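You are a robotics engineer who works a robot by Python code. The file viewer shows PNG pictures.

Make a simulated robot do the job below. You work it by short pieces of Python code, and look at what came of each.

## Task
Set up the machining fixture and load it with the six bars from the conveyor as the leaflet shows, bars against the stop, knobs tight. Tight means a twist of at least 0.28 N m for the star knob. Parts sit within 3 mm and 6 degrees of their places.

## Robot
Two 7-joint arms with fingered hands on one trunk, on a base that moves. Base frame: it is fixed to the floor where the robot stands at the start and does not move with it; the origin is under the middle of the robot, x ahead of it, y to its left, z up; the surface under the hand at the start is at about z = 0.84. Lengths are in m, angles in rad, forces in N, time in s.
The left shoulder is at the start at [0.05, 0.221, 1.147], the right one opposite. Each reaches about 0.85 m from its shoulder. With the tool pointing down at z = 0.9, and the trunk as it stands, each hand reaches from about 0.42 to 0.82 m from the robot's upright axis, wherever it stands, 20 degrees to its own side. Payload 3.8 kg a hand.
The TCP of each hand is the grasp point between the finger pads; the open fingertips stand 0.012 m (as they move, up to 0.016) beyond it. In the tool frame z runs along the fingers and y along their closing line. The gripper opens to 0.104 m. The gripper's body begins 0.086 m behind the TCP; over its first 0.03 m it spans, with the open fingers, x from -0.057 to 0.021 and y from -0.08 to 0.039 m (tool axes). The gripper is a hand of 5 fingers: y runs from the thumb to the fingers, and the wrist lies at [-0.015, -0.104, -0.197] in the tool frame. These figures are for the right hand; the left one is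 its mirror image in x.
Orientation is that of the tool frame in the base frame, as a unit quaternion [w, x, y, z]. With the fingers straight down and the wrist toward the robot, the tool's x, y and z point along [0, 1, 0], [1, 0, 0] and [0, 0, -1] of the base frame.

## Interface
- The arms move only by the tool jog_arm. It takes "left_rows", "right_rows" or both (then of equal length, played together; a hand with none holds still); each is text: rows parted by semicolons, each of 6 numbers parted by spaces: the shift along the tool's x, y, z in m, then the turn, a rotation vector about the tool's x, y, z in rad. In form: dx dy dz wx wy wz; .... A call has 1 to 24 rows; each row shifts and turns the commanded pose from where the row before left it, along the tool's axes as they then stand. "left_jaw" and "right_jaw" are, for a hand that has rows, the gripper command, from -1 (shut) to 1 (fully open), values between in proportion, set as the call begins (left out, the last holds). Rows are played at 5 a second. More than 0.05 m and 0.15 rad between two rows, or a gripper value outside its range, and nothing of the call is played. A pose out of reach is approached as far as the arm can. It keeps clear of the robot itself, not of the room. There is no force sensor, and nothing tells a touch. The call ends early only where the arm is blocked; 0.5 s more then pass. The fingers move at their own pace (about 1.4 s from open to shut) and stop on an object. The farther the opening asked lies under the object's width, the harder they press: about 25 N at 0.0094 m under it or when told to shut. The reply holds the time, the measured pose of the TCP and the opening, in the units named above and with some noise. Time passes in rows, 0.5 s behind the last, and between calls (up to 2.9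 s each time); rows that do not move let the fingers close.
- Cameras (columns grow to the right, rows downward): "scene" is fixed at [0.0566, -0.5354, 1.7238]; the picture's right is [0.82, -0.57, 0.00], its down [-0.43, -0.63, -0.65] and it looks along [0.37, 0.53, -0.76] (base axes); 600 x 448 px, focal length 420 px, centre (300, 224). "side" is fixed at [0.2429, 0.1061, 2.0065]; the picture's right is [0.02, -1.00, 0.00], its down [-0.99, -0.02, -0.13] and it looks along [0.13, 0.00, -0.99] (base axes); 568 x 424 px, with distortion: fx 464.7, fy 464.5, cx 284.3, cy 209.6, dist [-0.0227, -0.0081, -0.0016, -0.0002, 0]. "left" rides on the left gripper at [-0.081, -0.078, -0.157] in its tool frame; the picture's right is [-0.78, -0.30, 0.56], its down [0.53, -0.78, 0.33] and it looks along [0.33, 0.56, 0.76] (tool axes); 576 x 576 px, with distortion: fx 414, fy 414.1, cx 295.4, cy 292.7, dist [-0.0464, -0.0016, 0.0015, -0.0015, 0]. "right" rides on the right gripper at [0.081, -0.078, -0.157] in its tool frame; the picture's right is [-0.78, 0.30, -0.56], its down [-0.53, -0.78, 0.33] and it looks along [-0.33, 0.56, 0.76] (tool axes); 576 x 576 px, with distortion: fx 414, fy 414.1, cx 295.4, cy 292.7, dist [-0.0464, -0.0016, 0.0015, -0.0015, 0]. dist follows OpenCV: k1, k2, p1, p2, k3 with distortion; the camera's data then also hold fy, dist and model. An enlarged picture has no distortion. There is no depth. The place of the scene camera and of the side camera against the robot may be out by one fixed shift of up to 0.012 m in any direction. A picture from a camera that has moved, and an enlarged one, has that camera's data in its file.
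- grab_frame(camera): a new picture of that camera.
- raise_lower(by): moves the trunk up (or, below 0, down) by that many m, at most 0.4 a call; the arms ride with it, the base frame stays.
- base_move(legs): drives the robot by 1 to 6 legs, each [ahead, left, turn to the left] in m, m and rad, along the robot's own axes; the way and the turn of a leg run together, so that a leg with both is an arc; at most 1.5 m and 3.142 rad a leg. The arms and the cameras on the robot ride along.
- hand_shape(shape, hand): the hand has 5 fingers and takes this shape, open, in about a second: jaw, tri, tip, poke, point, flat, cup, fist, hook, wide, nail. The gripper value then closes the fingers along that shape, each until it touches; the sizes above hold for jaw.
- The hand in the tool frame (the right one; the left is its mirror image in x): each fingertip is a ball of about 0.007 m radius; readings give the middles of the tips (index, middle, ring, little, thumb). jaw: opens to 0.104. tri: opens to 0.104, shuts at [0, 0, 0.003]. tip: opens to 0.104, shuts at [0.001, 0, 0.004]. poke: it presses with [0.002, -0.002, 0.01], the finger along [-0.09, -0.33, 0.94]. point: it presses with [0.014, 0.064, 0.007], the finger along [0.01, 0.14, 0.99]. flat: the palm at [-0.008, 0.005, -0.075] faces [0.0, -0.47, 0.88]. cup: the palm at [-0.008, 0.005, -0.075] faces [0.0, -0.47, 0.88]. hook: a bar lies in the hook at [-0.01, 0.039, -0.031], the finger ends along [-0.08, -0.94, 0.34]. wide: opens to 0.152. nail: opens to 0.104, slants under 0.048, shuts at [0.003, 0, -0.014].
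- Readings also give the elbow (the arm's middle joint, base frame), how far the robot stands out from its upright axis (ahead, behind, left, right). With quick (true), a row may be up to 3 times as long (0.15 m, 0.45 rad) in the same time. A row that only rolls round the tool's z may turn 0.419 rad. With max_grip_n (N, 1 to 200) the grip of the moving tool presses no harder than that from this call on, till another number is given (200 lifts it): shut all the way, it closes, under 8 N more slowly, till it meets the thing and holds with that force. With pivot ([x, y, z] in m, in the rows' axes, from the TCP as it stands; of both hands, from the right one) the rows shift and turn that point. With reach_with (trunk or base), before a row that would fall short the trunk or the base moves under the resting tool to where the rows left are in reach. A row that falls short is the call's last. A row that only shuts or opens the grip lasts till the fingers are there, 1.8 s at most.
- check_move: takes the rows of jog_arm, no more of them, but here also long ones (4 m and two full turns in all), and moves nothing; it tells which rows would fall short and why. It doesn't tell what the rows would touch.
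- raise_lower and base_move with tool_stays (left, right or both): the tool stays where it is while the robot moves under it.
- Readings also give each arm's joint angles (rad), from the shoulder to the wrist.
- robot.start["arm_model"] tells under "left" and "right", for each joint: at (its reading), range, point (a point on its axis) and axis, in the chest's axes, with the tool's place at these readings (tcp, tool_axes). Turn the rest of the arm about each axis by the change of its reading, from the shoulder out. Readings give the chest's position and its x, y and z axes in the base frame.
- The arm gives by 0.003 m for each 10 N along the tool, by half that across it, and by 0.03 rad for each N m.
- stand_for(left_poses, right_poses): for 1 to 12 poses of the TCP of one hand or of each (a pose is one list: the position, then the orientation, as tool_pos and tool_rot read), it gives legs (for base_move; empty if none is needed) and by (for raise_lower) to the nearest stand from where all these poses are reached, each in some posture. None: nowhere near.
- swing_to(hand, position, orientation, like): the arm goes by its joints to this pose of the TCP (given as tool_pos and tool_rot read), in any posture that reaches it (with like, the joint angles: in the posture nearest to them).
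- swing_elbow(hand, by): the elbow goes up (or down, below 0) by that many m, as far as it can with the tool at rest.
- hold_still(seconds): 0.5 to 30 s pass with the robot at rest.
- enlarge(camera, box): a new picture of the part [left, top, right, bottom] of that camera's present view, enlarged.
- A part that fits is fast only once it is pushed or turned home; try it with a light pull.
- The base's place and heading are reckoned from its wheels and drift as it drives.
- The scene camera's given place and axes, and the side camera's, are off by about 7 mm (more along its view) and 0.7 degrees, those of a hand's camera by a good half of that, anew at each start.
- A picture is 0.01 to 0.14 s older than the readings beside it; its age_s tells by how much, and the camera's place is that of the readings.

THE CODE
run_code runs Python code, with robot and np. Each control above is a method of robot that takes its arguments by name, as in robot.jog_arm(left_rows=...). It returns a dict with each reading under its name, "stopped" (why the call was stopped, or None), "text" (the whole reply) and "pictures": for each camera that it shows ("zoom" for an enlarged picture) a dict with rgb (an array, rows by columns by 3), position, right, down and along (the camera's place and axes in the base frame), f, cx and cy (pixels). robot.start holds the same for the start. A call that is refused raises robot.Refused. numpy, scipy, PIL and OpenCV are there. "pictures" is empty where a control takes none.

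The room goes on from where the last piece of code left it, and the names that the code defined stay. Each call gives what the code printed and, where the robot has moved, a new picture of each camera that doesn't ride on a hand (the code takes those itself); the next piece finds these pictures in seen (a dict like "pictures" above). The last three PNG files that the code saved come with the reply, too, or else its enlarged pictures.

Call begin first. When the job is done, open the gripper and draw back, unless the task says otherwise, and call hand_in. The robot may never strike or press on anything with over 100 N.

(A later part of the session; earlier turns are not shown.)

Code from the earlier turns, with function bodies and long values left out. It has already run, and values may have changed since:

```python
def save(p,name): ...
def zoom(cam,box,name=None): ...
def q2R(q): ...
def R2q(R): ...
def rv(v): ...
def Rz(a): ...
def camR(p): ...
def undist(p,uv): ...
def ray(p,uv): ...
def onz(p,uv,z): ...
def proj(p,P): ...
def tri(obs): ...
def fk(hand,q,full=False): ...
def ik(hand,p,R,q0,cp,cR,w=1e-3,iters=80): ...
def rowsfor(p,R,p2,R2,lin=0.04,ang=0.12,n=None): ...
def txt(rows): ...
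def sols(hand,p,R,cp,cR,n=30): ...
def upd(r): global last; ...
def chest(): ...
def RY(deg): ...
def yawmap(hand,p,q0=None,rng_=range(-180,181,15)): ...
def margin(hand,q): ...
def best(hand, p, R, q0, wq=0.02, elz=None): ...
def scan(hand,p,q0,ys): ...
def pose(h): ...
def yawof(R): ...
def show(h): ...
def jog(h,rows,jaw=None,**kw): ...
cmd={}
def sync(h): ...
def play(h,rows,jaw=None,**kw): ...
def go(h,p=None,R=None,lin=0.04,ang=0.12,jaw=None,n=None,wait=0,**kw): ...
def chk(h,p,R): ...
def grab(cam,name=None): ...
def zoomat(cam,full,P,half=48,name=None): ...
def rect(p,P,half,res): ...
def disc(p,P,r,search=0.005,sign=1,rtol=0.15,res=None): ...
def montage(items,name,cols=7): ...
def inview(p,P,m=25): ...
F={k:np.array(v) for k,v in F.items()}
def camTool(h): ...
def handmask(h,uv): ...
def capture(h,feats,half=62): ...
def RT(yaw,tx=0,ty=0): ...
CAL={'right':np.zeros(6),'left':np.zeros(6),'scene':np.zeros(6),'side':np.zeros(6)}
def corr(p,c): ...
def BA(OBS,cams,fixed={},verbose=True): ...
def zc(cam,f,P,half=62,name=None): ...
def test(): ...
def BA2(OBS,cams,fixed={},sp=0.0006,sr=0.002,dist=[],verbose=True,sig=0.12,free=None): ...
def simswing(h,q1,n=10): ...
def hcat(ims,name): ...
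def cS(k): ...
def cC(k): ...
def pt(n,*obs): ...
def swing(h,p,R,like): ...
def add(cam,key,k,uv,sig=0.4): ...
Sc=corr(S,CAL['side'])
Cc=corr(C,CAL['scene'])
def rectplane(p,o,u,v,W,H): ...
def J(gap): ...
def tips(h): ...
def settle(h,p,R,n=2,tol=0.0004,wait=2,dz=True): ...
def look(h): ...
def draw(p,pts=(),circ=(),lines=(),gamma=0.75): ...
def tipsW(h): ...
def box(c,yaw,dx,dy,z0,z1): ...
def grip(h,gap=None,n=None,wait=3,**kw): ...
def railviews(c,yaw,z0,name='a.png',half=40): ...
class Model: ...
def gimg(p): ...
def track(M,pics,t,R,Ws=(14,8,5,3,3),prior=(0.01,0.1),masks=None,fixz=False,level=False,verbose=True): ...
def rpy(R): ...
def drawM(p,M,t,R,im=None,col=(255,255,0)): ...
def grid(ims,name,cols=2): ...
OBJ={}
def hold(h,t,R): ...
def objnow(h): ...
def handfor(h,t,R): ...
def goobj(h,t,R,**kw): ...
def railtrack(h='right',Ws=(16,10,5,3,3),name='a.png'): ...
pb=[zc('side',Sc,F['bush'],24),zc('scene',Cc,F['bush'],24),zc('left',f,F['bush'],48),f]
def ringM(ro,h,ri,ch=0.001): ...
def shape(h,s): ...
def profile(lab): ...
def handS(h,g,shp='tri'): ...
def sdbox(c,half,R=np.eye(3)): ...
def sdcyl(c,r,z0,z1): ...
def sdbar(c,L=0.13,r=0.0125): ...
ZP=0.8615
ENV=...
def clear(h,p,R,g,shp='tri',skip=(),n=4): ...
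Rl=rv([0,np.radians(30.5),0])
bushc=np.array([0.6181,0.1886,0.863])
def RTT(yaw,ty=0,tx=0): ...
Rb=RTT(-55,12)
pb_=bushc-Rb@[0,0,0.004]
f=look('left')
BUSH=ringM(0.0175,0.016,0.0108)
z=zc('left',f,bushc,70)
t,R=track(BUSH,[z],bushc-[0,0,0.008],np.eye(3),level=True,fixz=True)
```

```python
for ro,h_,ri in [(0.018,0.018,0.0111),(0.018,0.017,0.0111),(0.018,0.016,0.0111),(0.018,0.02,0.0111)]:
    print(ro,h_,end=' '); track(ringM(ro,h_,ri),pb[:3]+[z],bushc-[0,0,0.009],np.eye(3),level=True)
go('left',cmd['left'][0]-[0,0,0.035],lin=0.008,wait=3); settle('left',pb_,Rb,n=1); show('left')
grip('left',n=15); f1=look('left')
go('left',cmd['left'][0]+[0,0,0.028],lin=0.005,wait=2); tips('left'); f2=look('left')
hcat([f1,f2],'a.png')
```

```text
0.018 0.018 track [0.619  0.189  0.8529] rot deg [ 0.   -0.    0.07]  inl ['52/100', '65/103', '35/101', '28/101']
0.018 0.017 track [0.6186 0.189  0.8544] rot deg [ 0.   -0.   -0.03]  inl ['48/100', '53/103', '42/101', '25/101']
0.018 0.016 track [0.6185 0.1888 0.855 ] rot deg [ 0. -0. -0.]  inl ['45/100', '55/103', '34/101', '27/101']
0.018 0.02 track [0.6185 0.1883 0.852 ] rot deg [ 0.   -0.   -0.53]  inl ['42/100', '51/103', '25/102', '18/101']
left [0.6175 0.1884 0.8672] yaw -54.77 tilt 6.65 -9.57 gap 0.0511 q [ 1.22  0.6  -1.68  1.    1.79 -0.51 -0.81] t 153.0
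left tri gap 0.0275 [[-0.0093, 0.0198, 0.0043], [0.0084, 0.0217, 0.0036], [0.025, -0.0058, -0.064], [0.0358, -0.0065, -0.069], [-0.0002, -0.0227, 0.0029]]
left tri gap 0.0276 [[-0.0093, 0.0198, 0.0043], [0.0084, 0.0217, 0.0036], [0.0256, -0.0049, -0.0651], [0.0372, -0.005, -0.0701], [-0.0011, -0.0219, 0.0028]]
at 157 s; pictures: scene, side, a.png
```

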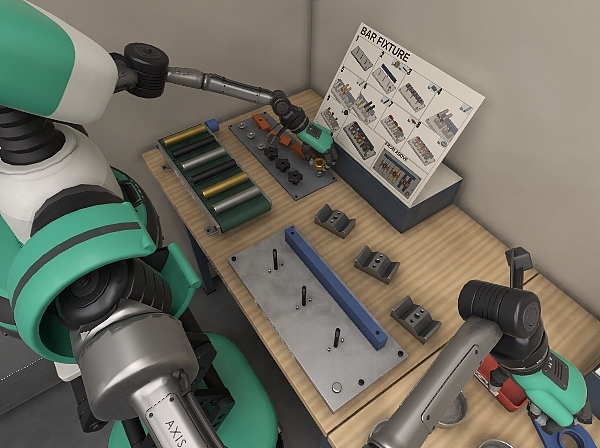

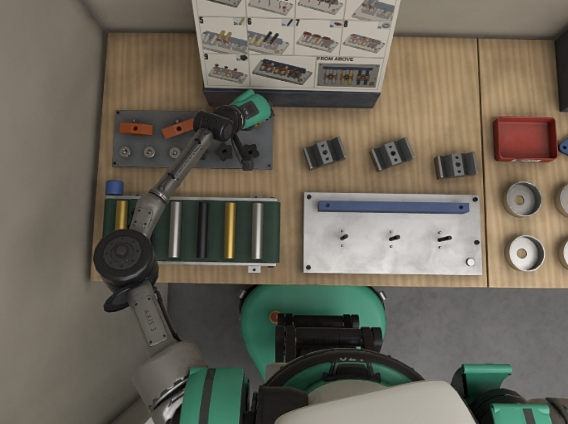

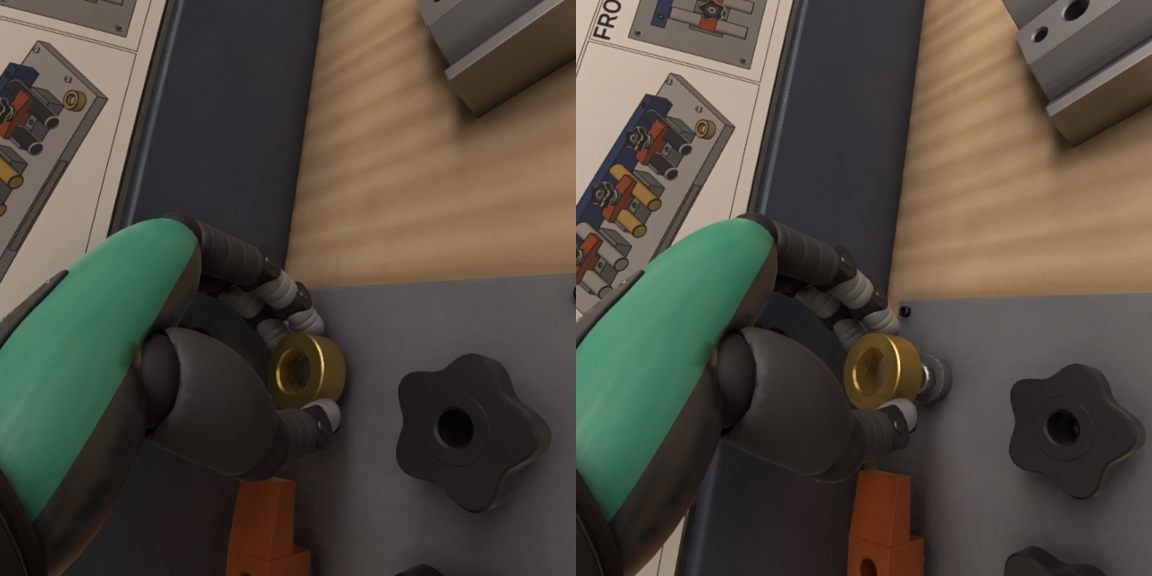

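```python
for k,y in [('b1',18.8),('b2',21),('b3',7.2)]:
    c=(F[k+'f']+F[k+'n'])/2; F[k+'c']=c; ENV[k]=sdbox((c[0],c[1],0.8555),(0.0275,0.0475,0.014),Rz(np.radians(y)))
ENV['conv']=sdbox((0.345,0.34,0.86),(0.083,0.225,0.025))
spot=np.array([0.478,0.10,0.8415])
pl=spot+[-0.0008,-0.0005,0.0147]
print(clear('left',pl,Rb,0.05,skip=('table',)),chk('left',pl,Rb))
for y in (0,15,30): print(y,clear('right',spot+[0,0,0.014],RY(y),0.05,skip=('table',)),chk('right',spot+[0,0,0.014],RY(y)))
for y in (-60,-90,-120,-150): print(y,clear('right',(0.275,-0.344,0.875),RY(y),0.05,skip=('plate',)),chk('right',(0.275,-0.344,0.875),RY(y)))
go('left',cmd['left'][0]+[-0.01,0,0.03],lin=0.015)
go('left',pl+[0,0,0.07],lin=0.025); go('left',pl+[0,0,0.01],lin=0.015,wait=3); settle('left',pl+[0,0,0.01],Rb,n=1)
go('left',cmd['left'][0]-[0,0,0.011],lin=0.002,wait=3); show('left'); print(cmd['left'][0])
hcat([look('left'),zc('scene',Cc,spot,30)],'a.png')
```

```text
[(5.4, 'b1'), (10.8, 'conv'), (39.3, 'plate'), (41.9, 'tray')] every row is in reach
0 [(8.4, 'conv'), (24.8, 'b1'), (28.5, 'plate'), (29.2, 'tray')] every row is in reach
15 [(18.1, 'conv'), (19.1, 'plate'), (21.1, 'tray'), (24.3, 'b1')] every row is in reach
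30 [(10.3, 'plate'), (14.0, 'tray'), (26.2, 'b1'), (28.5, 'conv')] every row is in reach
-60 [(22.0, 'table'), (59.9, 'st3'), (91.0, 'rail'), (97.6, 'st2')] every row is in reach
-90 [(22.0, 'table'), (44.4, 'st3'), (107.8, 'rail'), (115.5, 'st2')] every row is in reach
-120 [(22.0, 'table'), (34.1, 'st3'), (88.1, 'rail'), (106.2, 'st2')] every row is in reach
-150 [(22.0, 'table'), (39.2, 'st3'), (73.3, 'rail'), (124.7, 'st2')] every row is in reach
left [0.4765 0.0996 0.8547] yaw -54.77 tilt 6.83 -9.75 gap 0.0278 q [ 1.24  0.77 -1.85  1.7   0.74 -0.5   0.37] t 164.4
[0.4775 0.0981 0.8558]
at 164 s; pictures: scene, side, a.png
```

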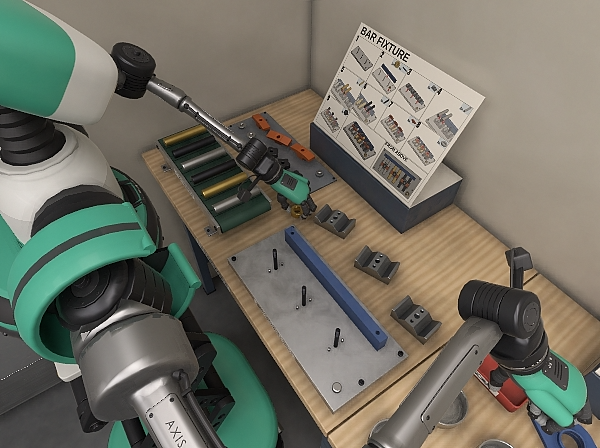

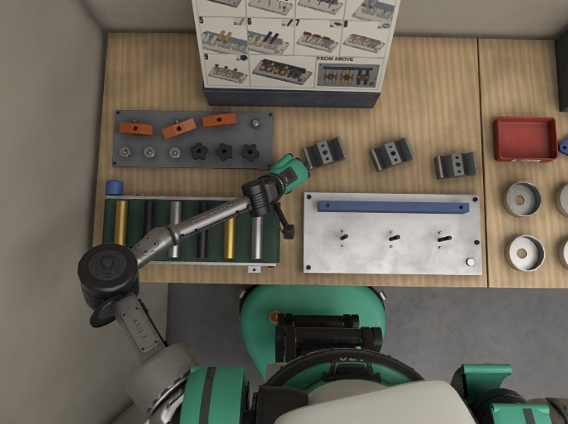

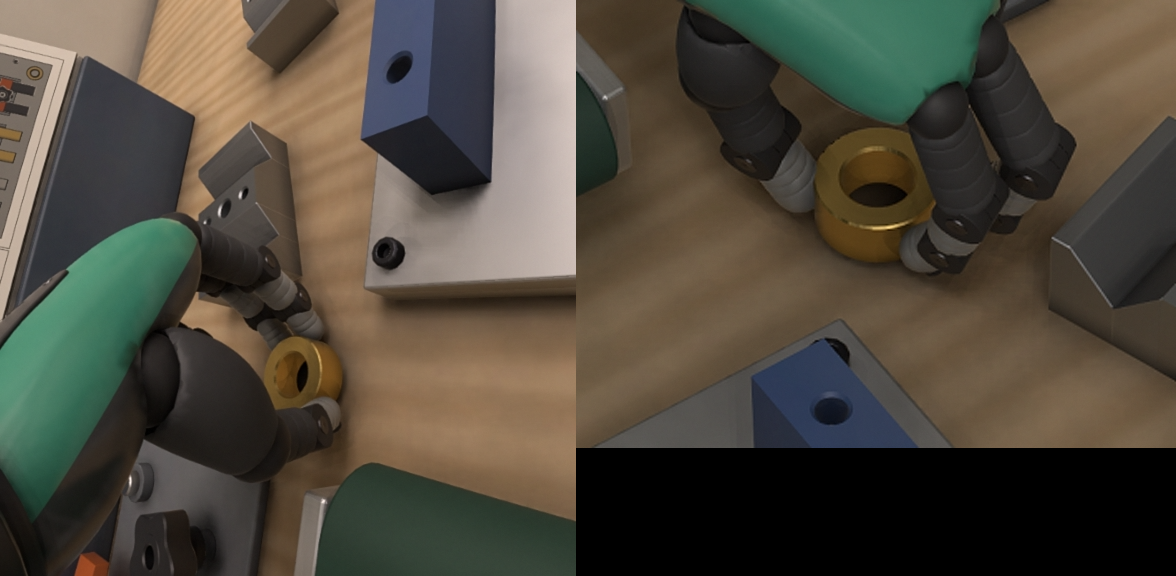

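```python
go('left',cmd['left'][0]-[0,0,0.0012],wait=2); show('left')
grip('left',0.044,wait=1)
go('left',cmd['left'][0]+[0,0,0.06],lin=0.015); go('left',(0.44,0.27,1.05),RY(-50),wait=1)
BUSH=ringM(0.018,0.018,0.0111)
pics=[zc('side',Sc,spot+[0,0,0.01],24),zc('scene',Cc,spot+[0,0,0.01],24)]
t,R=track(BUSH,pics,spot,np.eye(3),level=True,Ws=(16,10,6,4,3)); bt=t
hcat([drawM(p,BUSH,t,R) for p in pics],'a.png')
```

```text
left [0.4764 0.0976 0.8535] yaw -54.77 tilt 6.83 -9.75 gap 0.0278 q [ 1.23  0.77 -1.85  1.69  0.74 -0.5   0.37] t 165.1
left tri gap 0.0442 [[-0.0077, 0.0287, 0.004], [0.0075, 0.029, 0.0041], [0.0248, -0.0074, -0.0559], [0.0375, -0.0089, -0.0619], [-0.0009, -0.0298, 0.0031]]
track [0.4814 0.1014 0.8381] rot deg [ 0.   -0.   -2.33]  inl ['47/99', '53/103']
at 170 s; pictures: scene, side, a.png
```

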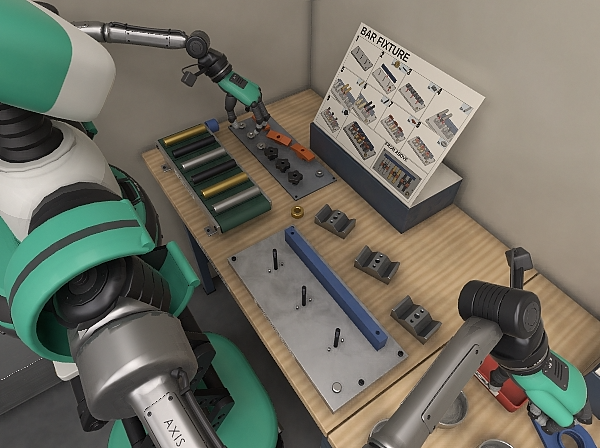

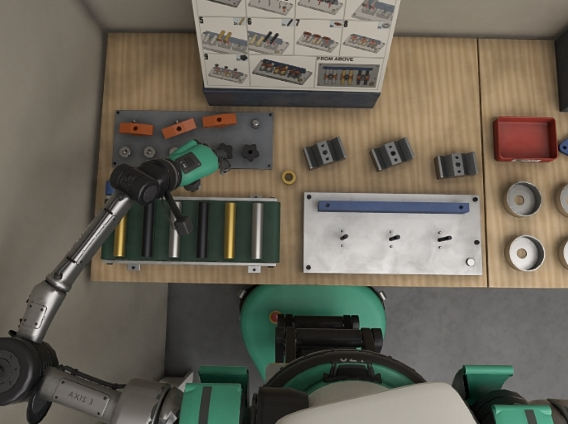

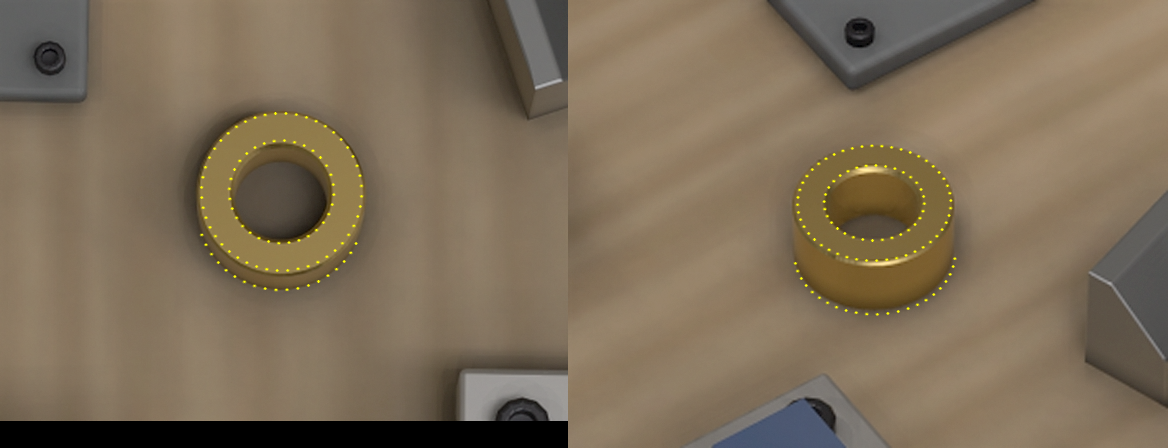

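```python
BUSH=ringM(0.018,0.016,0.0111); t,R=track(BUSH,pics,bt+[0,0,0.002],np.eye(3),level=True,Ws=(6,4,3)); bt=t
pg=np.array([bt[0],bt[1],0.8540]); Rg=RY(12)
go('right',(0.45,-0.2,1.08),RY(-10),jaw=J(0.052)); go('right',pg+[0,0,0.13],Rg); go('right',pg+[0,0,0.02],Rg,lin=0.02,wait=3); settle('right',pg+[0,0,0.02],Rg); show('right')
f=look('right'); z=zc('right',f,bt+[0,0,0.01],70); t,R=track(BUSH,[z],bt,np.eye(3),level=True,fixz=True)
im1=drawM(f,BUSH,t,R,draw(f,tipsW('right')))
d=t-bt; d[2]=0; print(d)
go('right',cmd['right'][0]-[0,0,0.02]+d*0.7,lin=0.005,wait=3); show('right')
grip('right',n=15); f1=look('right'); zb1=zc('right',f1,bt+[0,0,0.01],62)
go('right',cmd['right'][0]+[0,0,0.02],lin=0.005,wait=2); tips('right'); f2=look('right')
hcat([im1,f1,f2],'a.png')
```

```text
track [0.481  0.1013 0.84  ] rot deg [ 0.   -0.    0.02]  inl ['50/99', '60/102']
right [0.4801 0.1013 0.874 ] yaw 12.18 tilt 0.57 -0.02 gap 0.0512 q [ 1.35  0.08 -1.99  1.37 -2.48  0.96 -1.58] t 178.3
track [0.481  0.1009 0.84  ] rot deg [ 0.   -0.   -0.03]  inl ['37/100']
[-0.     -0.0004  0.    ]
right [0.481  0.1019 0.8548] yaw 12.18 tilt 0.57 -0.02 gap 0.0512 q [ 1.31  0.06 -2.    1.31 -2.51  0.93 -1.57] t 180.0
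right tri gap 0.0268 [[0.0091, 0.019, 0.004], [-0.0096, 0.0187, 0.0043], [-0.0247, -0.0046, -0.0647], [-0.0372, -0.0061, -0.0697], [-0.0005, -0.0237, 0.003]]
right tri gap 0.0261 [[0.0091, 0.019, 0.004], [-0.01, 0.0189, 0.0038], [-0.0254, -0.0039, -0.0657], [-0.0372, -0.0061, -0.0697], [0.001, -0.0234, 0.0029]]
at 184 s; pictures: scene, side, a.png
```

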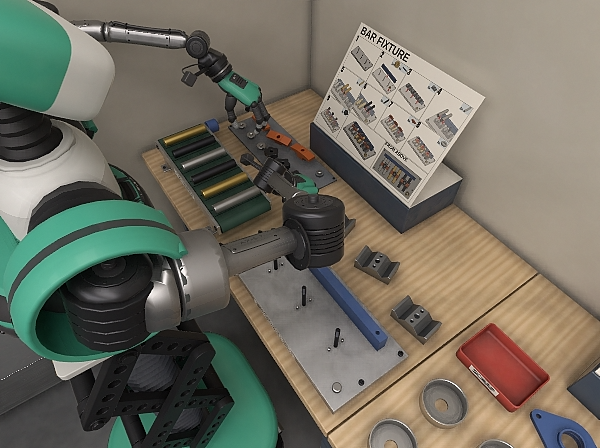

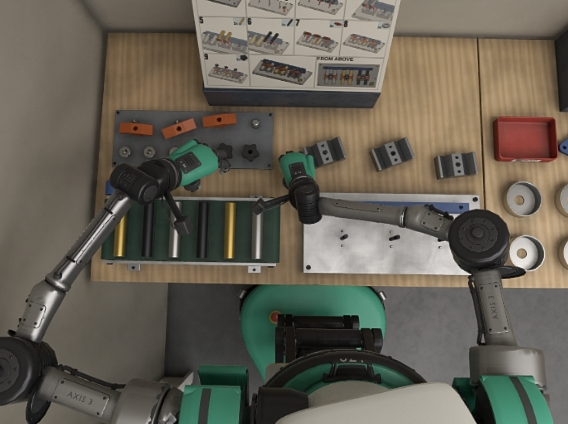

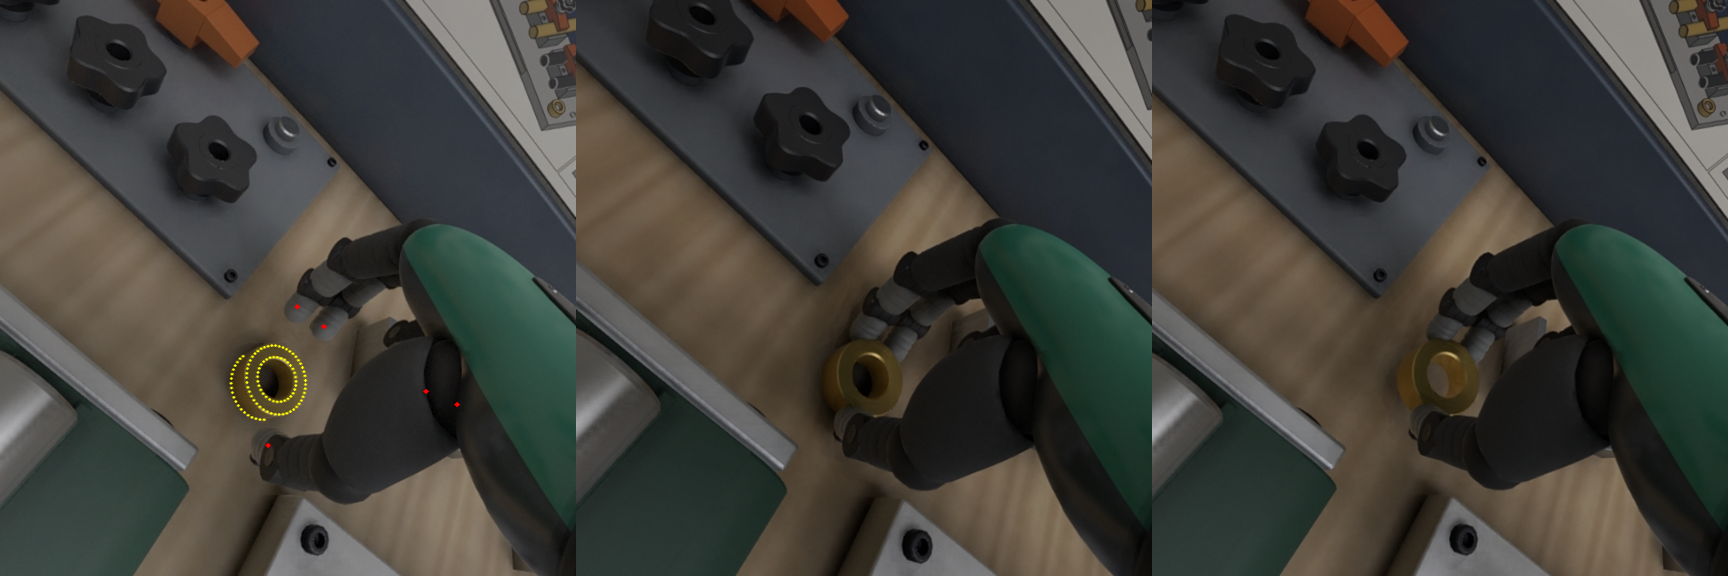

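```python
t,R=track(BUSH,[zb1],bt,np.eye(3),level=True,fixz=True); hold('right',t+[0,0,0.02],np.eye(3)); print(OBJ['right'][0])
go('right',cmd['right'][0]+[0,0,0.10],lin=0.025)
go('right',(0.42,-0.12,1.02),RY(-30),lin=0.035)
Rb2=Rz(np.radians(-75-12))
goobj('right',[F['pin'][0],F['pin'][1],1.0],Rb2,lin=0.035)
goobj('right',[F['pin'][0],F['pin'][1],0.895],Rb2,lin=0.02,wait=5); show('right')
def bushlook():
    f=look('right'); t,R=objnow('right'); t=t+pose('right')[0]-cmd['right'][0]; z=zc('right',f,t+[0,0,-0.003],80)
    t,R=track(BUSH,[z],t,R,fixz=True,prior=(0.01,0.02),Ws=(20,10,5,3)); d=disc(z,F['pin'],0.008,0.004,sign=0)
    print('pin seen',d['P'],d['score'],d['r'],'bush',t)
    zs=[zc('side',Sc,t,24),zc('scene',Cc,t,24)]
    grid([drawM(p,BUSH,t,R,draw(p,circ=[(d['P'],0.008)])) for p in [f,z]+zs],'a.png'); return t,R,d
t,R,d=bushlook()
```

```text
track [0.4801 0.1009 0.84  ] rot deg [-0.    0.    0.25]  inl ['25/100']
[-0.0007 -0.0011  0.0147]
!! clock: 189.3
left_tool_pos: [0.4397, 0.2687, 1.051]
left_tool_rot: [0.0, 0.94, 0.34, 0.0]
left_finger_gap: 0.0442
left_shape: tri
left_fingertips: [[-0.0077, 0.0287, 0.004], [0.0075, 0.029, 0.0041], [0.0248, -0.0074, -0.0559], [0.0375, -0.0089, -0.0619], [-0.0009, -0.0298, 0.0031]]
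left_joint angles: [1.649, 1.401, -1.796, 1.951, 1.784, -0.812, -0.447]
left_elbow: [0.0911, 0.5038, 1.3021]
right_tool_pos: [0.3055, -0.2983, 1.0163]
right_tool_rot: [0.0, 0.977, 0.214, -0.001]
right_finger_gap: 0.0002
right_shape: tri
right_fingertips: [[0.0096, 0.0072, 0.0044], [-0.009, 0.0062, 0.0038], [-0.0247,
right [ 0.2759 -0.3454  0.9111] yaw -74.71 tilt -0.21 -0.14 gap 0.0002 q [ 1.4   1.34 -2.14  2.35 -2.57  1.63 -0.58] t 192.2
track [ 0.2754 -0.344   0.8964] rot deg [  3.98   0.79 -87.06]  inl ['18/101']
pin seen [ 0.275  -0.3439  0.8723] 0.17512294366249187 0.0092 bush [ 0.2754 -0.344   0.8964]
at 193 s; pictures: scene, side, a.png
```

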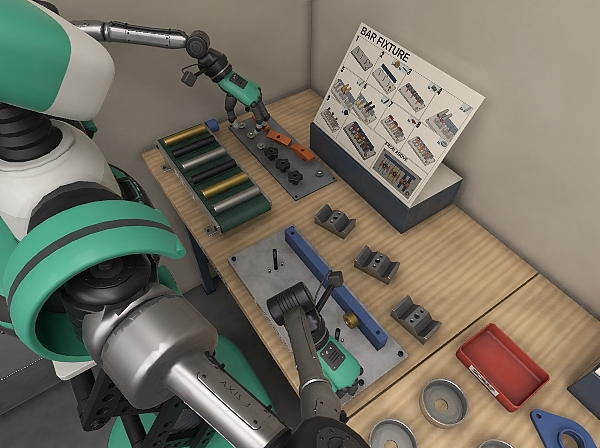

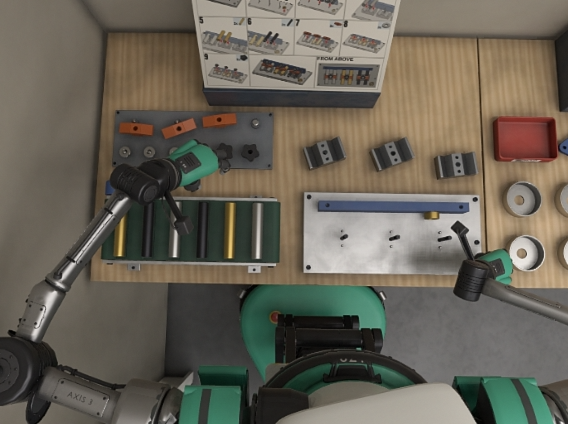

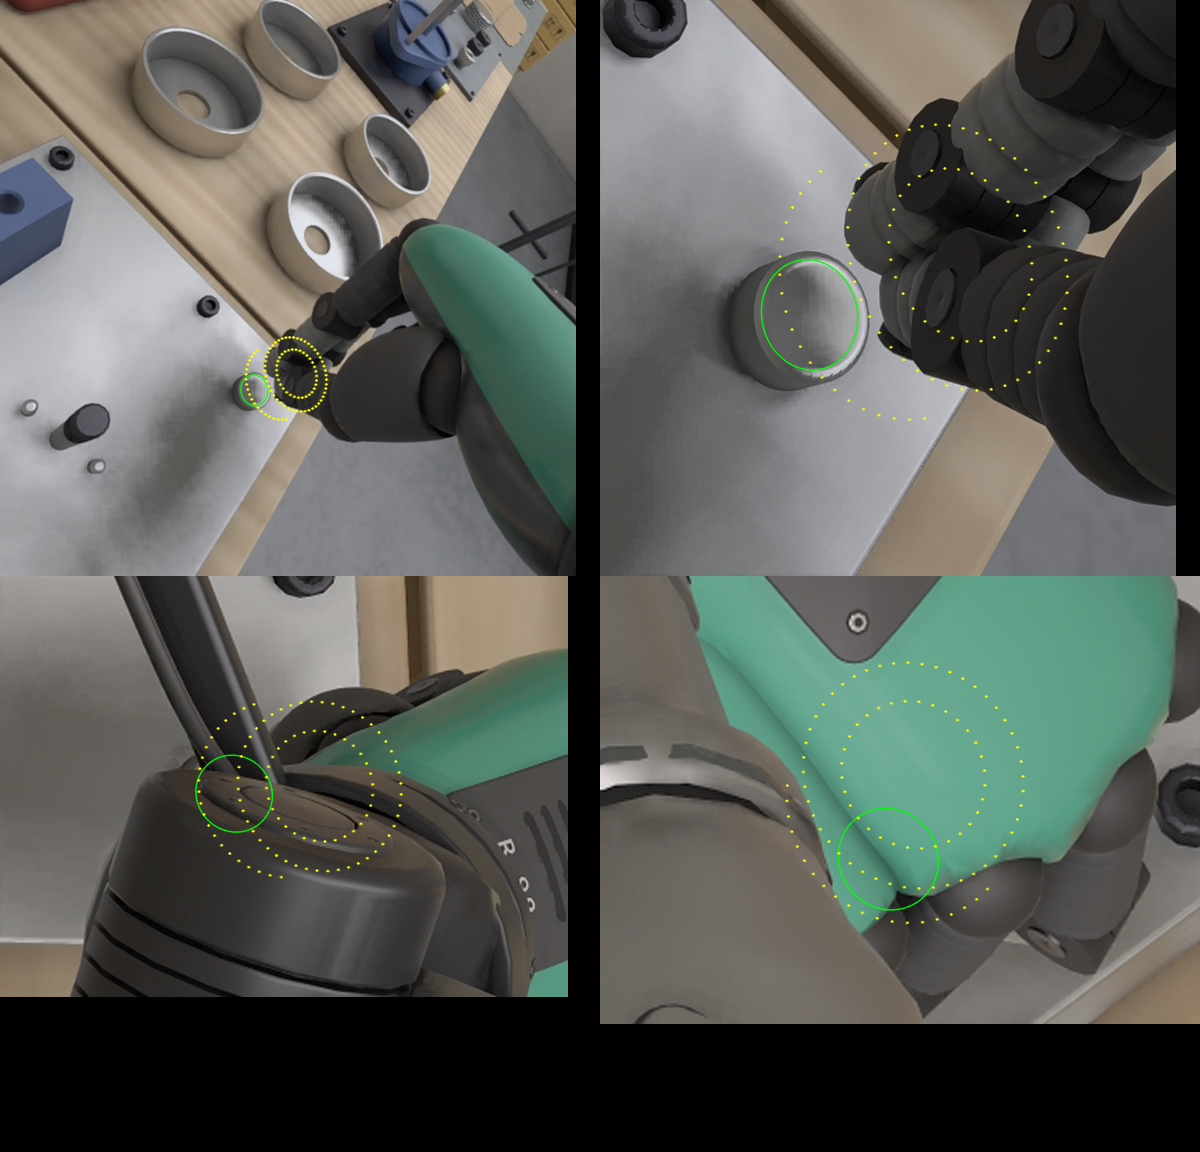

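```python
go('right',cmd['right'][0]+[0.0,-0.02,0.10],lin=0.03,jaw=J(0.05))
go('right',(0.36,-0.55,1.10),RY(-70),wait=2); show('right')
P0=np.array([0.385,-0.24,0.88])
pics=[zc('side',Sc,P0,24),zc('scene',Cc,P0,24),zc('side',Sc,P0-[0.04,0,0],60),zc('scene',Cc,P0-[0.04,0,0],60)]
grid(pics,'a.png')
```

```text
!! clock: 195.9
left_tool_pos: [0.4394, 0.2685, 1.0512]
left_tool_rot: [0.0, 0.94, 0.34, 0.0]
left_finger_gap: 0.0442
left_shape: tri
left_fingertips: [[-0.0077, 0.0287, 0.004], [0.0075, 0.029, 0.0041], [0.0248, -0.0074, -0.0559], [0.0375, -0.0089, -0.0619], [-0.0009, -0.0298, 0.0031]]
left_joint angles: [1.648, 1.4, -1.799, 1.95, 1.784, -0.808, -0.449]
left_elbow: [0.095, 0.5023, 1.3041]
right_tool_pos: [0.2773, -0.3638, 0.9952]
right_tool_rot: [0.002, 0.991, 0.133, 0.001]
right_finger_gap: 0.0498
right_shape: tri
right_fingertips: [[0.0084, 0.0321, 0.0035], [-0.009, 0.0322, 0.0043], [-0.0249, -
right [ 0.3606 -0.55    1.1014] yaw -70.08 tilt 0.04 -0.23 gap 0.05 q [ 1.7   1.78 -1.68  2.04 -2.23  1.52 -1.65] t 197.7
at 198 s; pictures: scene, side, a.png
```

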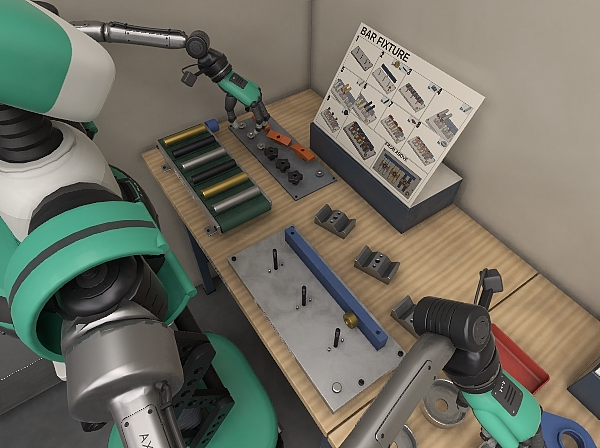

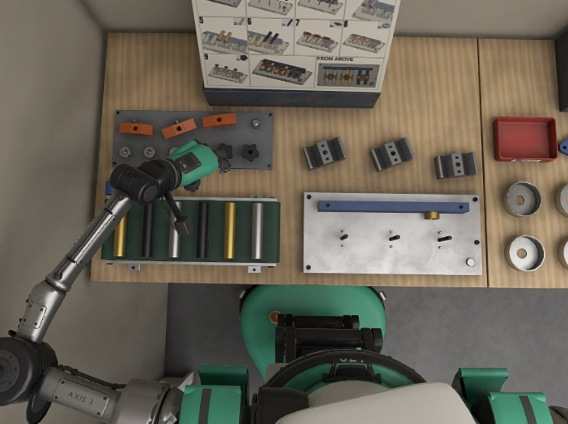

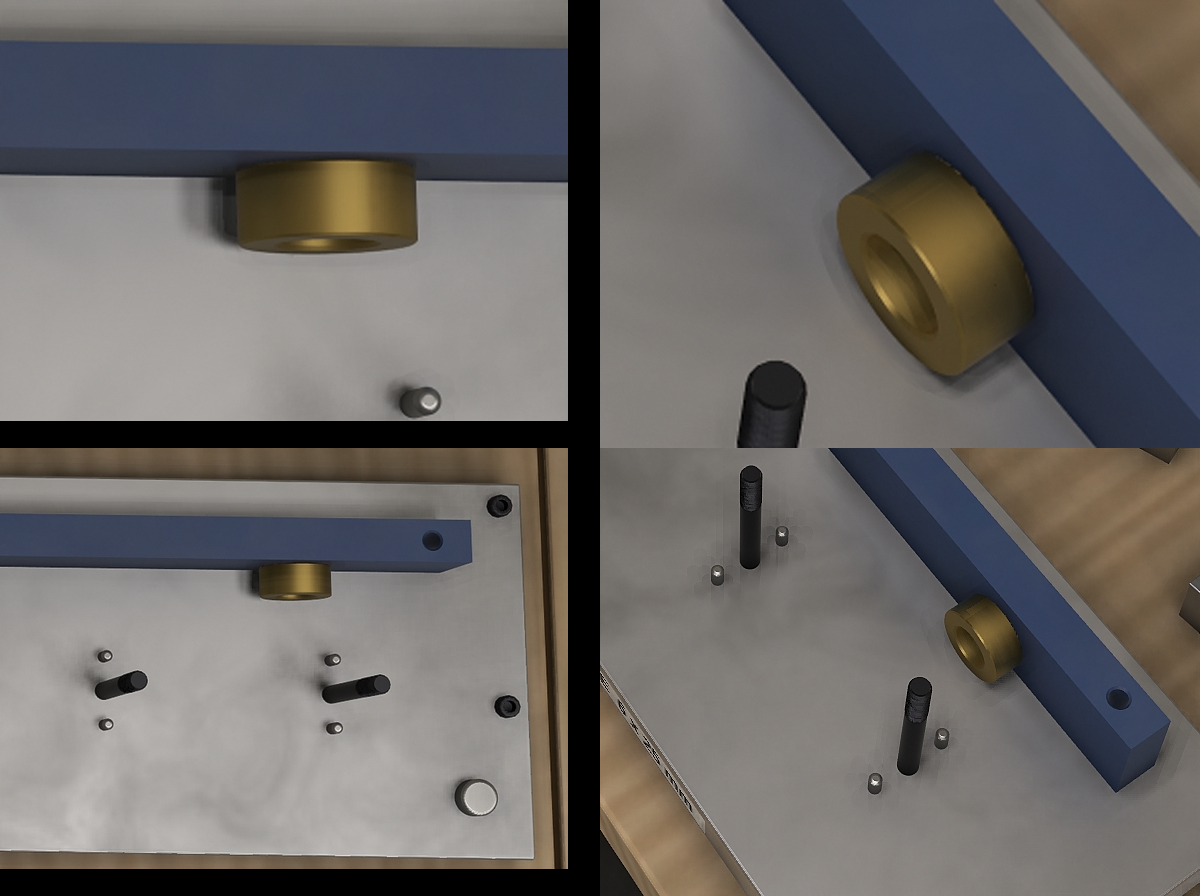

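```python
def play(h,rows,jaw=None,**kw):
    r=jog(h,rows,jaw,**kw)
    p,R=cmd[h]; p=p.copy()
    for w in rows:
        w=np.asarray(w,float); p=p+R@w[:3]; R=R@rv(w[3:])
    cmd[h]=(p,R)
    if r.get('stopped') or 'short' in r['text']:
        msg=[l for l in r['text'].split('\n') if 'short' in l or 'stop' in l]; sync(h); show(h)
        raise RuntimeError('move ended early: %s %s'%(r.get('stopped'),msg))
    return r
t,R=track(BUSH,pics[:2],(0.393,-0.247,0.8795),rv([0,-np.pi/2,0]),Ws=(25,14,8,5,3),prior=(0.005,0.03)); print(R)
hcat([drawM(p,BUSH,t,R) for p in pics[:2]],'a.png')
rc_=t+R@[0,0,0.008]; print(rc_)
for ty in (10,15,20,25):
    Rh=RTT(-90,ty); p=rc_+[-0.001,0,0]-Rh@[0,0,0.0035]; print(ty,Rh[:,2],clear('left',p,Rh,0.048,'tip'),chk('left',p,Rh))
for x in (0.29,0.30,0.31):
  for ty in (-20,-28):
    Rh=RTT(-90,ty); p=np.array([x,-0.21,0.870])-Rh@[0,0,0.0035]; print(x,ty,clear('left',p,Rh,0.048,'tip'),chk('left',p,Rh))
```

```text
track [ 0.3935 -0.2483  0.8797] rot deg [  0.3  -89.49   0.18]  inl ['77/103', '57/102']
[[ 0.0088 -0.0034 -1.    ]
 [-0.0002  1.     -0.0034]
 [ 1.      0.0003  0.0088]]
[ 0.3855 -0.2483  0.8797]
10 [ 0.1736  0.     -0.9848] [(0.8, 'rail'), (10.3, 'plate'), (23.0, 'st3'), (30.3, 'table')] every row is in reach
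15 [ 0.2588  0.     -0.9659] [(0.9, 'rail'), (10.3, 'plate'), (16.7, 'st3'), (30.3, 'table')] every row is in reach
20 [ 0.342   0.     -0.9397] [(0.9, 'rail'), (10.3, 'plate'), (10.4, 'st3'), (30.3, 'table')] every row is in reach
25 [ 0.4226  0.     -0.9063] [(0.9, 'rail'), (4.5, 'st3'), (10.3, 'plate'), (30.3, 'table')] every row is in reach
0.29 -20 [(0.5, 'plate'), (6.3, 'st2'), (14.8, 'st3'), (20.5, 'table')] every row is in reach
0.29 -28 [(0.6, 'plate'), (3.4, 'st2'), (14.9, 'st3'), (16.1, 'rail')] every row is in reach
0.3 -20 [(0.5, 'plate'), (3.3, 'st2'), (13.8, 'st3'), (20.4, 'rail')] every row is in reach
0.3 -28 [(0.6, 'plate'), (2.9, 'st2'), (8.6, 'rail'), (9.8, 'st3')] every row is in reach
0.31 -20 [(0.5, 'plate'), (2.6, 'st2'), (7.3, 'st3'), (12.3, 'rail')] every row is in reach
0.31 -28 [(0.6, 'plate'), (0.9, 'rail'), (3.6, 'st2'), (5.0, 'st3')] every row is in reach
at 198 s; pictures: scene, side, a.png
```

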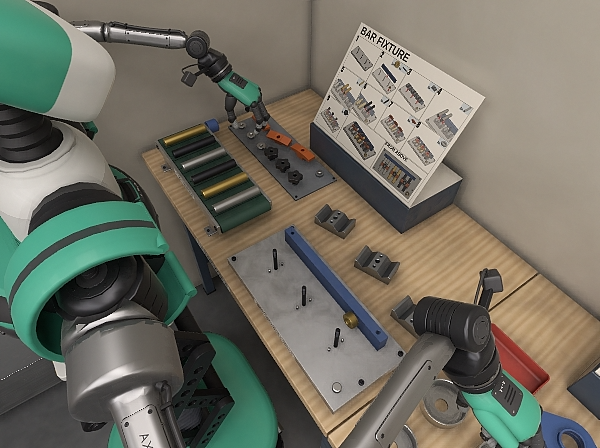

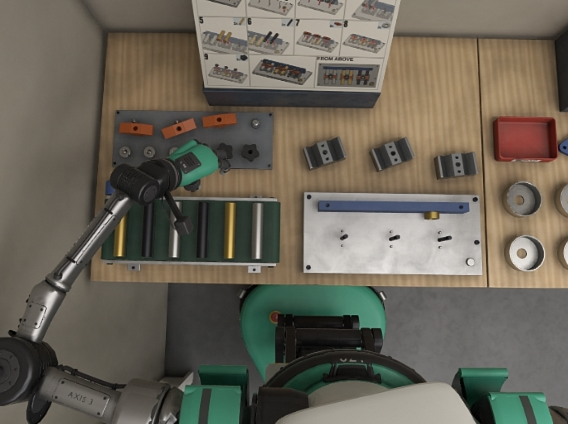

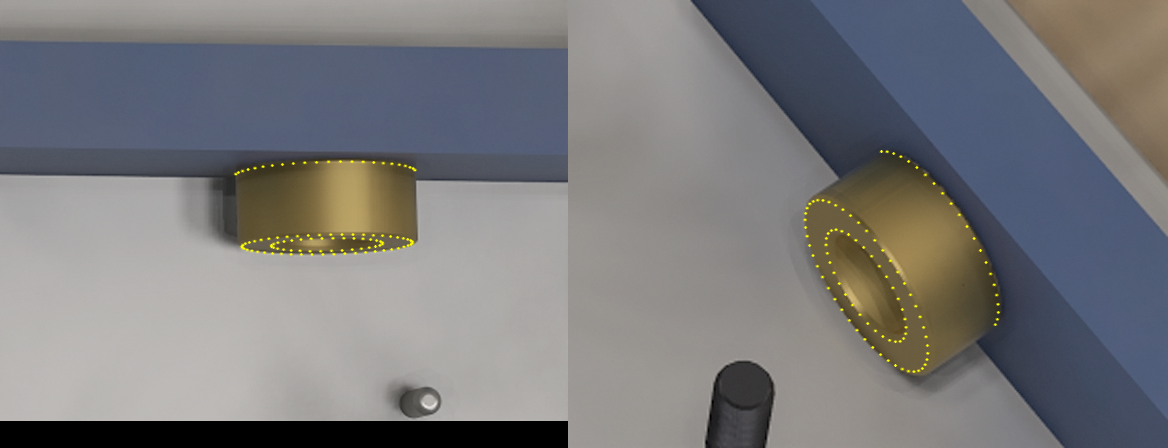

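```python
shape('left','tip')
Rh=RTT(-90,18); pg=rc_+[-0.001,0,0]-Rh@[0,0,0.0035]
go('left',(0.42,0.0,1.06),RY(-75),jaw=J(0.05)); go('left',pg+[-0.005,0,0.13],Rh)
go('left',pg+[-0.004,0,0.035],Rh,lin=0.02,wait=3); settle('left',pg+[-0.004,0,0.035],Rh,n=1)
go('left',cmd['left'][0]+[0,0,-0.035],lin=0.007,wait=4); show('left'); tips('left'); print(tipsW('left')[[0,4]])
f=look('left'); z=zc('left',f,rc_,75); Rr=rv([0,-np.pi/2,0]); t0=np.array([0.3935,-0.2483,0.8797])
zs=zc('scene',Cc,rc_,24)
grid([drawM(p,BUSH,t0,Rr,draw(p,tipsW('left')[[0,4]])) for p in (f,z,zs)],'a.png')
```

```text
left [ 0.3792 -0.2472  0.8838] yaw -89.77 tilt 0.15 -18.19 gap 0.0493 q [ 1.03 -0.08 -1.65  1.28  0.8  -0.72 -0.12] t 207.1
left tip gap 0.0493 [[0.0006, 0.0322, 0.0044], [0.0094, -0.0039, -0.0469], [0.0247, -0.0071, -0.0538], [0.0364, -0.0085, -0.0618], [0.0001, -0.0327, 0.0036]]
[[ 0.3813 -0.2794  0.8798]
 [ 0.3803 -0.2145  0.8805]]
at 207 s; pictures: scene, side, a.png
```

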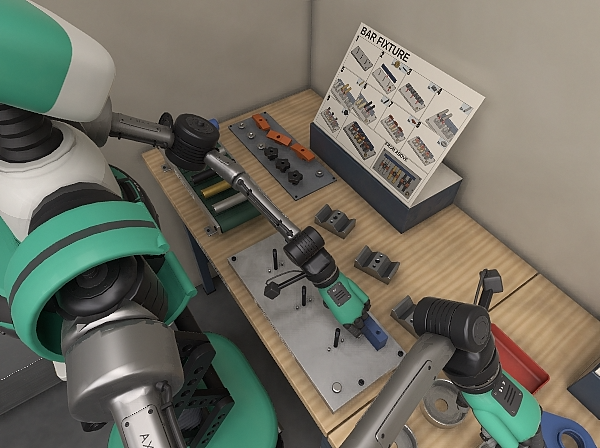

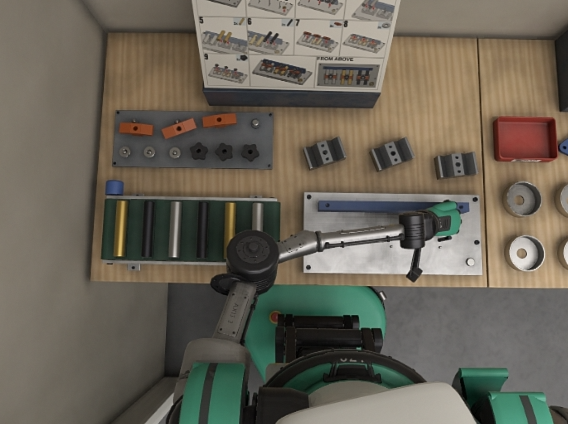

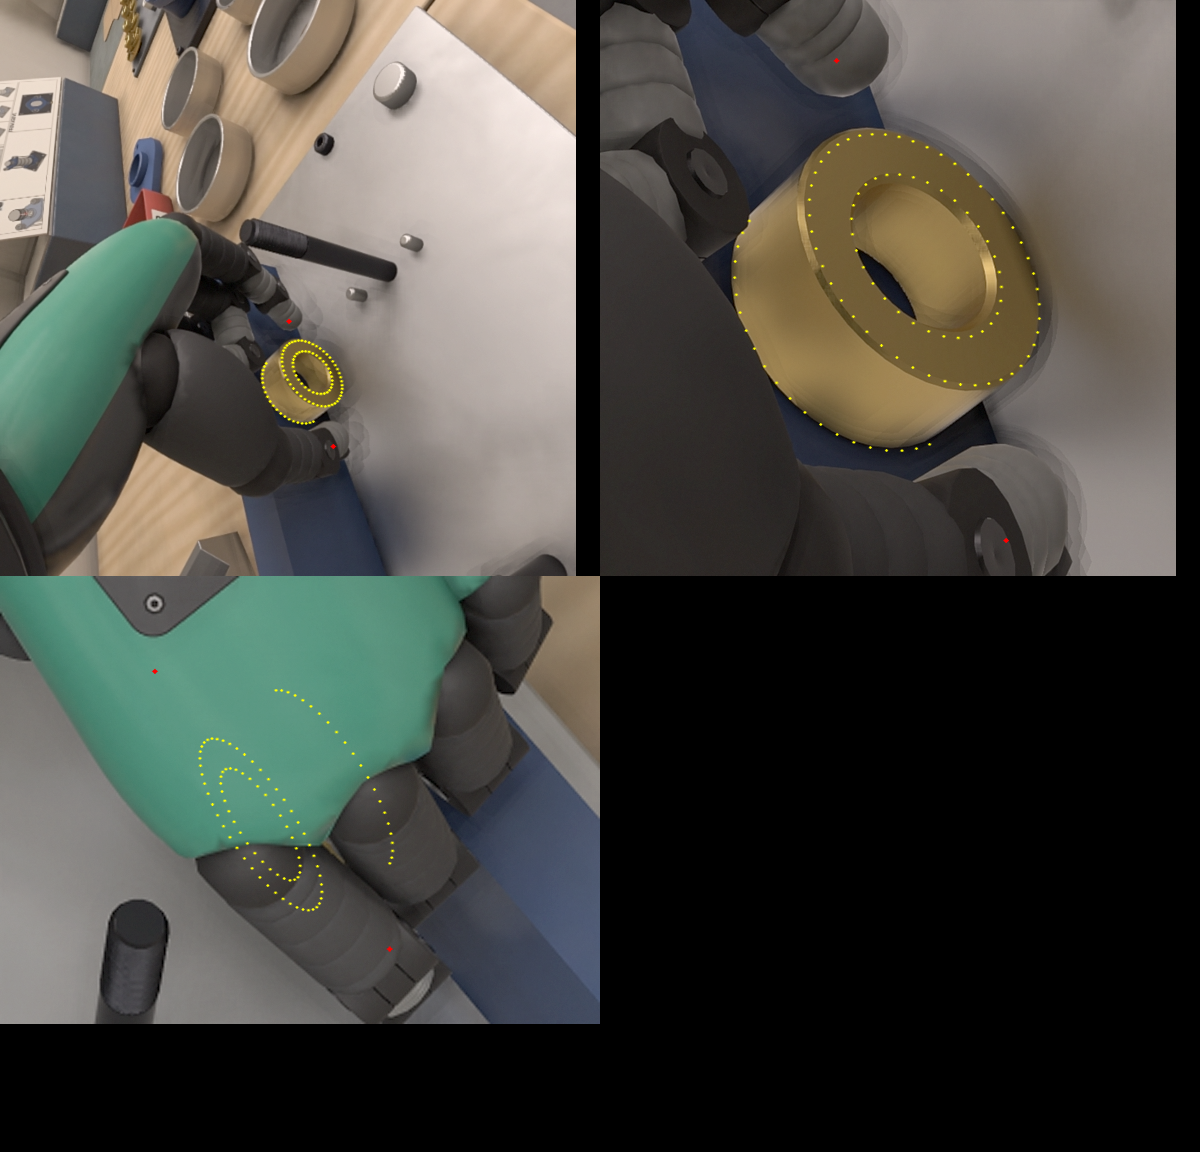

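```python
go('left',cmd['left'][0]+[0.0042,-0.001,-0.0004],lin=0.002,wait=3); show('left'); print(tipsW('left')[[0,4]])
grip('left',n=6,wait=4); show('left'); print(tipsW('left')[[0,4]])
f=look('left'); box_=[220,300,390,470]
z1=corr(zoom('left',box_),CAL['left'])
go('left',cmd['left'][0]+[-0.004,0,0.003],lin=0.002,wait=3); tips('left'); z2=corr(zoom('left',box_),CAL['left'])
upd(robot.hold_still(seconds=4)); tips('left'); z3=corr(zoom('left',box_),CAL['left'])
hcat([z1,z2,z3],'a.png')
```

```text
left [ 0.3841 -0.2495  0.8834] yaw -89.77 tilt 0.15 -18.19 gap 0.0493 q [ 1.04 -0.09 -1.65  1.26  0.81 -0.71 -0.14] t 208.4
[[ 0.3862 -0.2817  0.8794]
 [ 0.3852 -0.2168  0.8801]]
left tip gap 0.0324 [[-0.0003, 0.0228, 0.003], [0.0101, -0.002, -0.0583], [0.0249, -0.0065, -0.0656], [0.0372, -0.0056, -0.0699], [-0.0001, -0.0229, 0.0026]]
left [ 0.3843 -0.2496  0.8836] yaw -89.77 tilt 0.15 -18.19 gap 0.0324 q [ 1.04 -0.09 -1.65  1.25  0.81 -0.71 -0.14] t 210.9
[[ 0.385  -0.2724  0.8806]
 [ 0.3849 -0.2267  0.8811]]
left tip gap 0.0324 [[-0.0003, 0.0228, 0.003], [0.0088, -0.0023, -0.0582], [0.0259, -0.0045, -0.0648], [0.0367, -0.0051, -0.0708], [-0.0001, -0.0229, 0.0026]]
left tip gap 0.0324 [[-0.0014, 0.0219, 0.0042], [0.0088, -0.0023, -0.0582], [0.0259, -0.0045, -0.0648], [0.0367, -0.0051, -0.0708], [-0.0001, -0.0234, 0.0031]]
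at 216 s; pictures: scene, side, a.png
```

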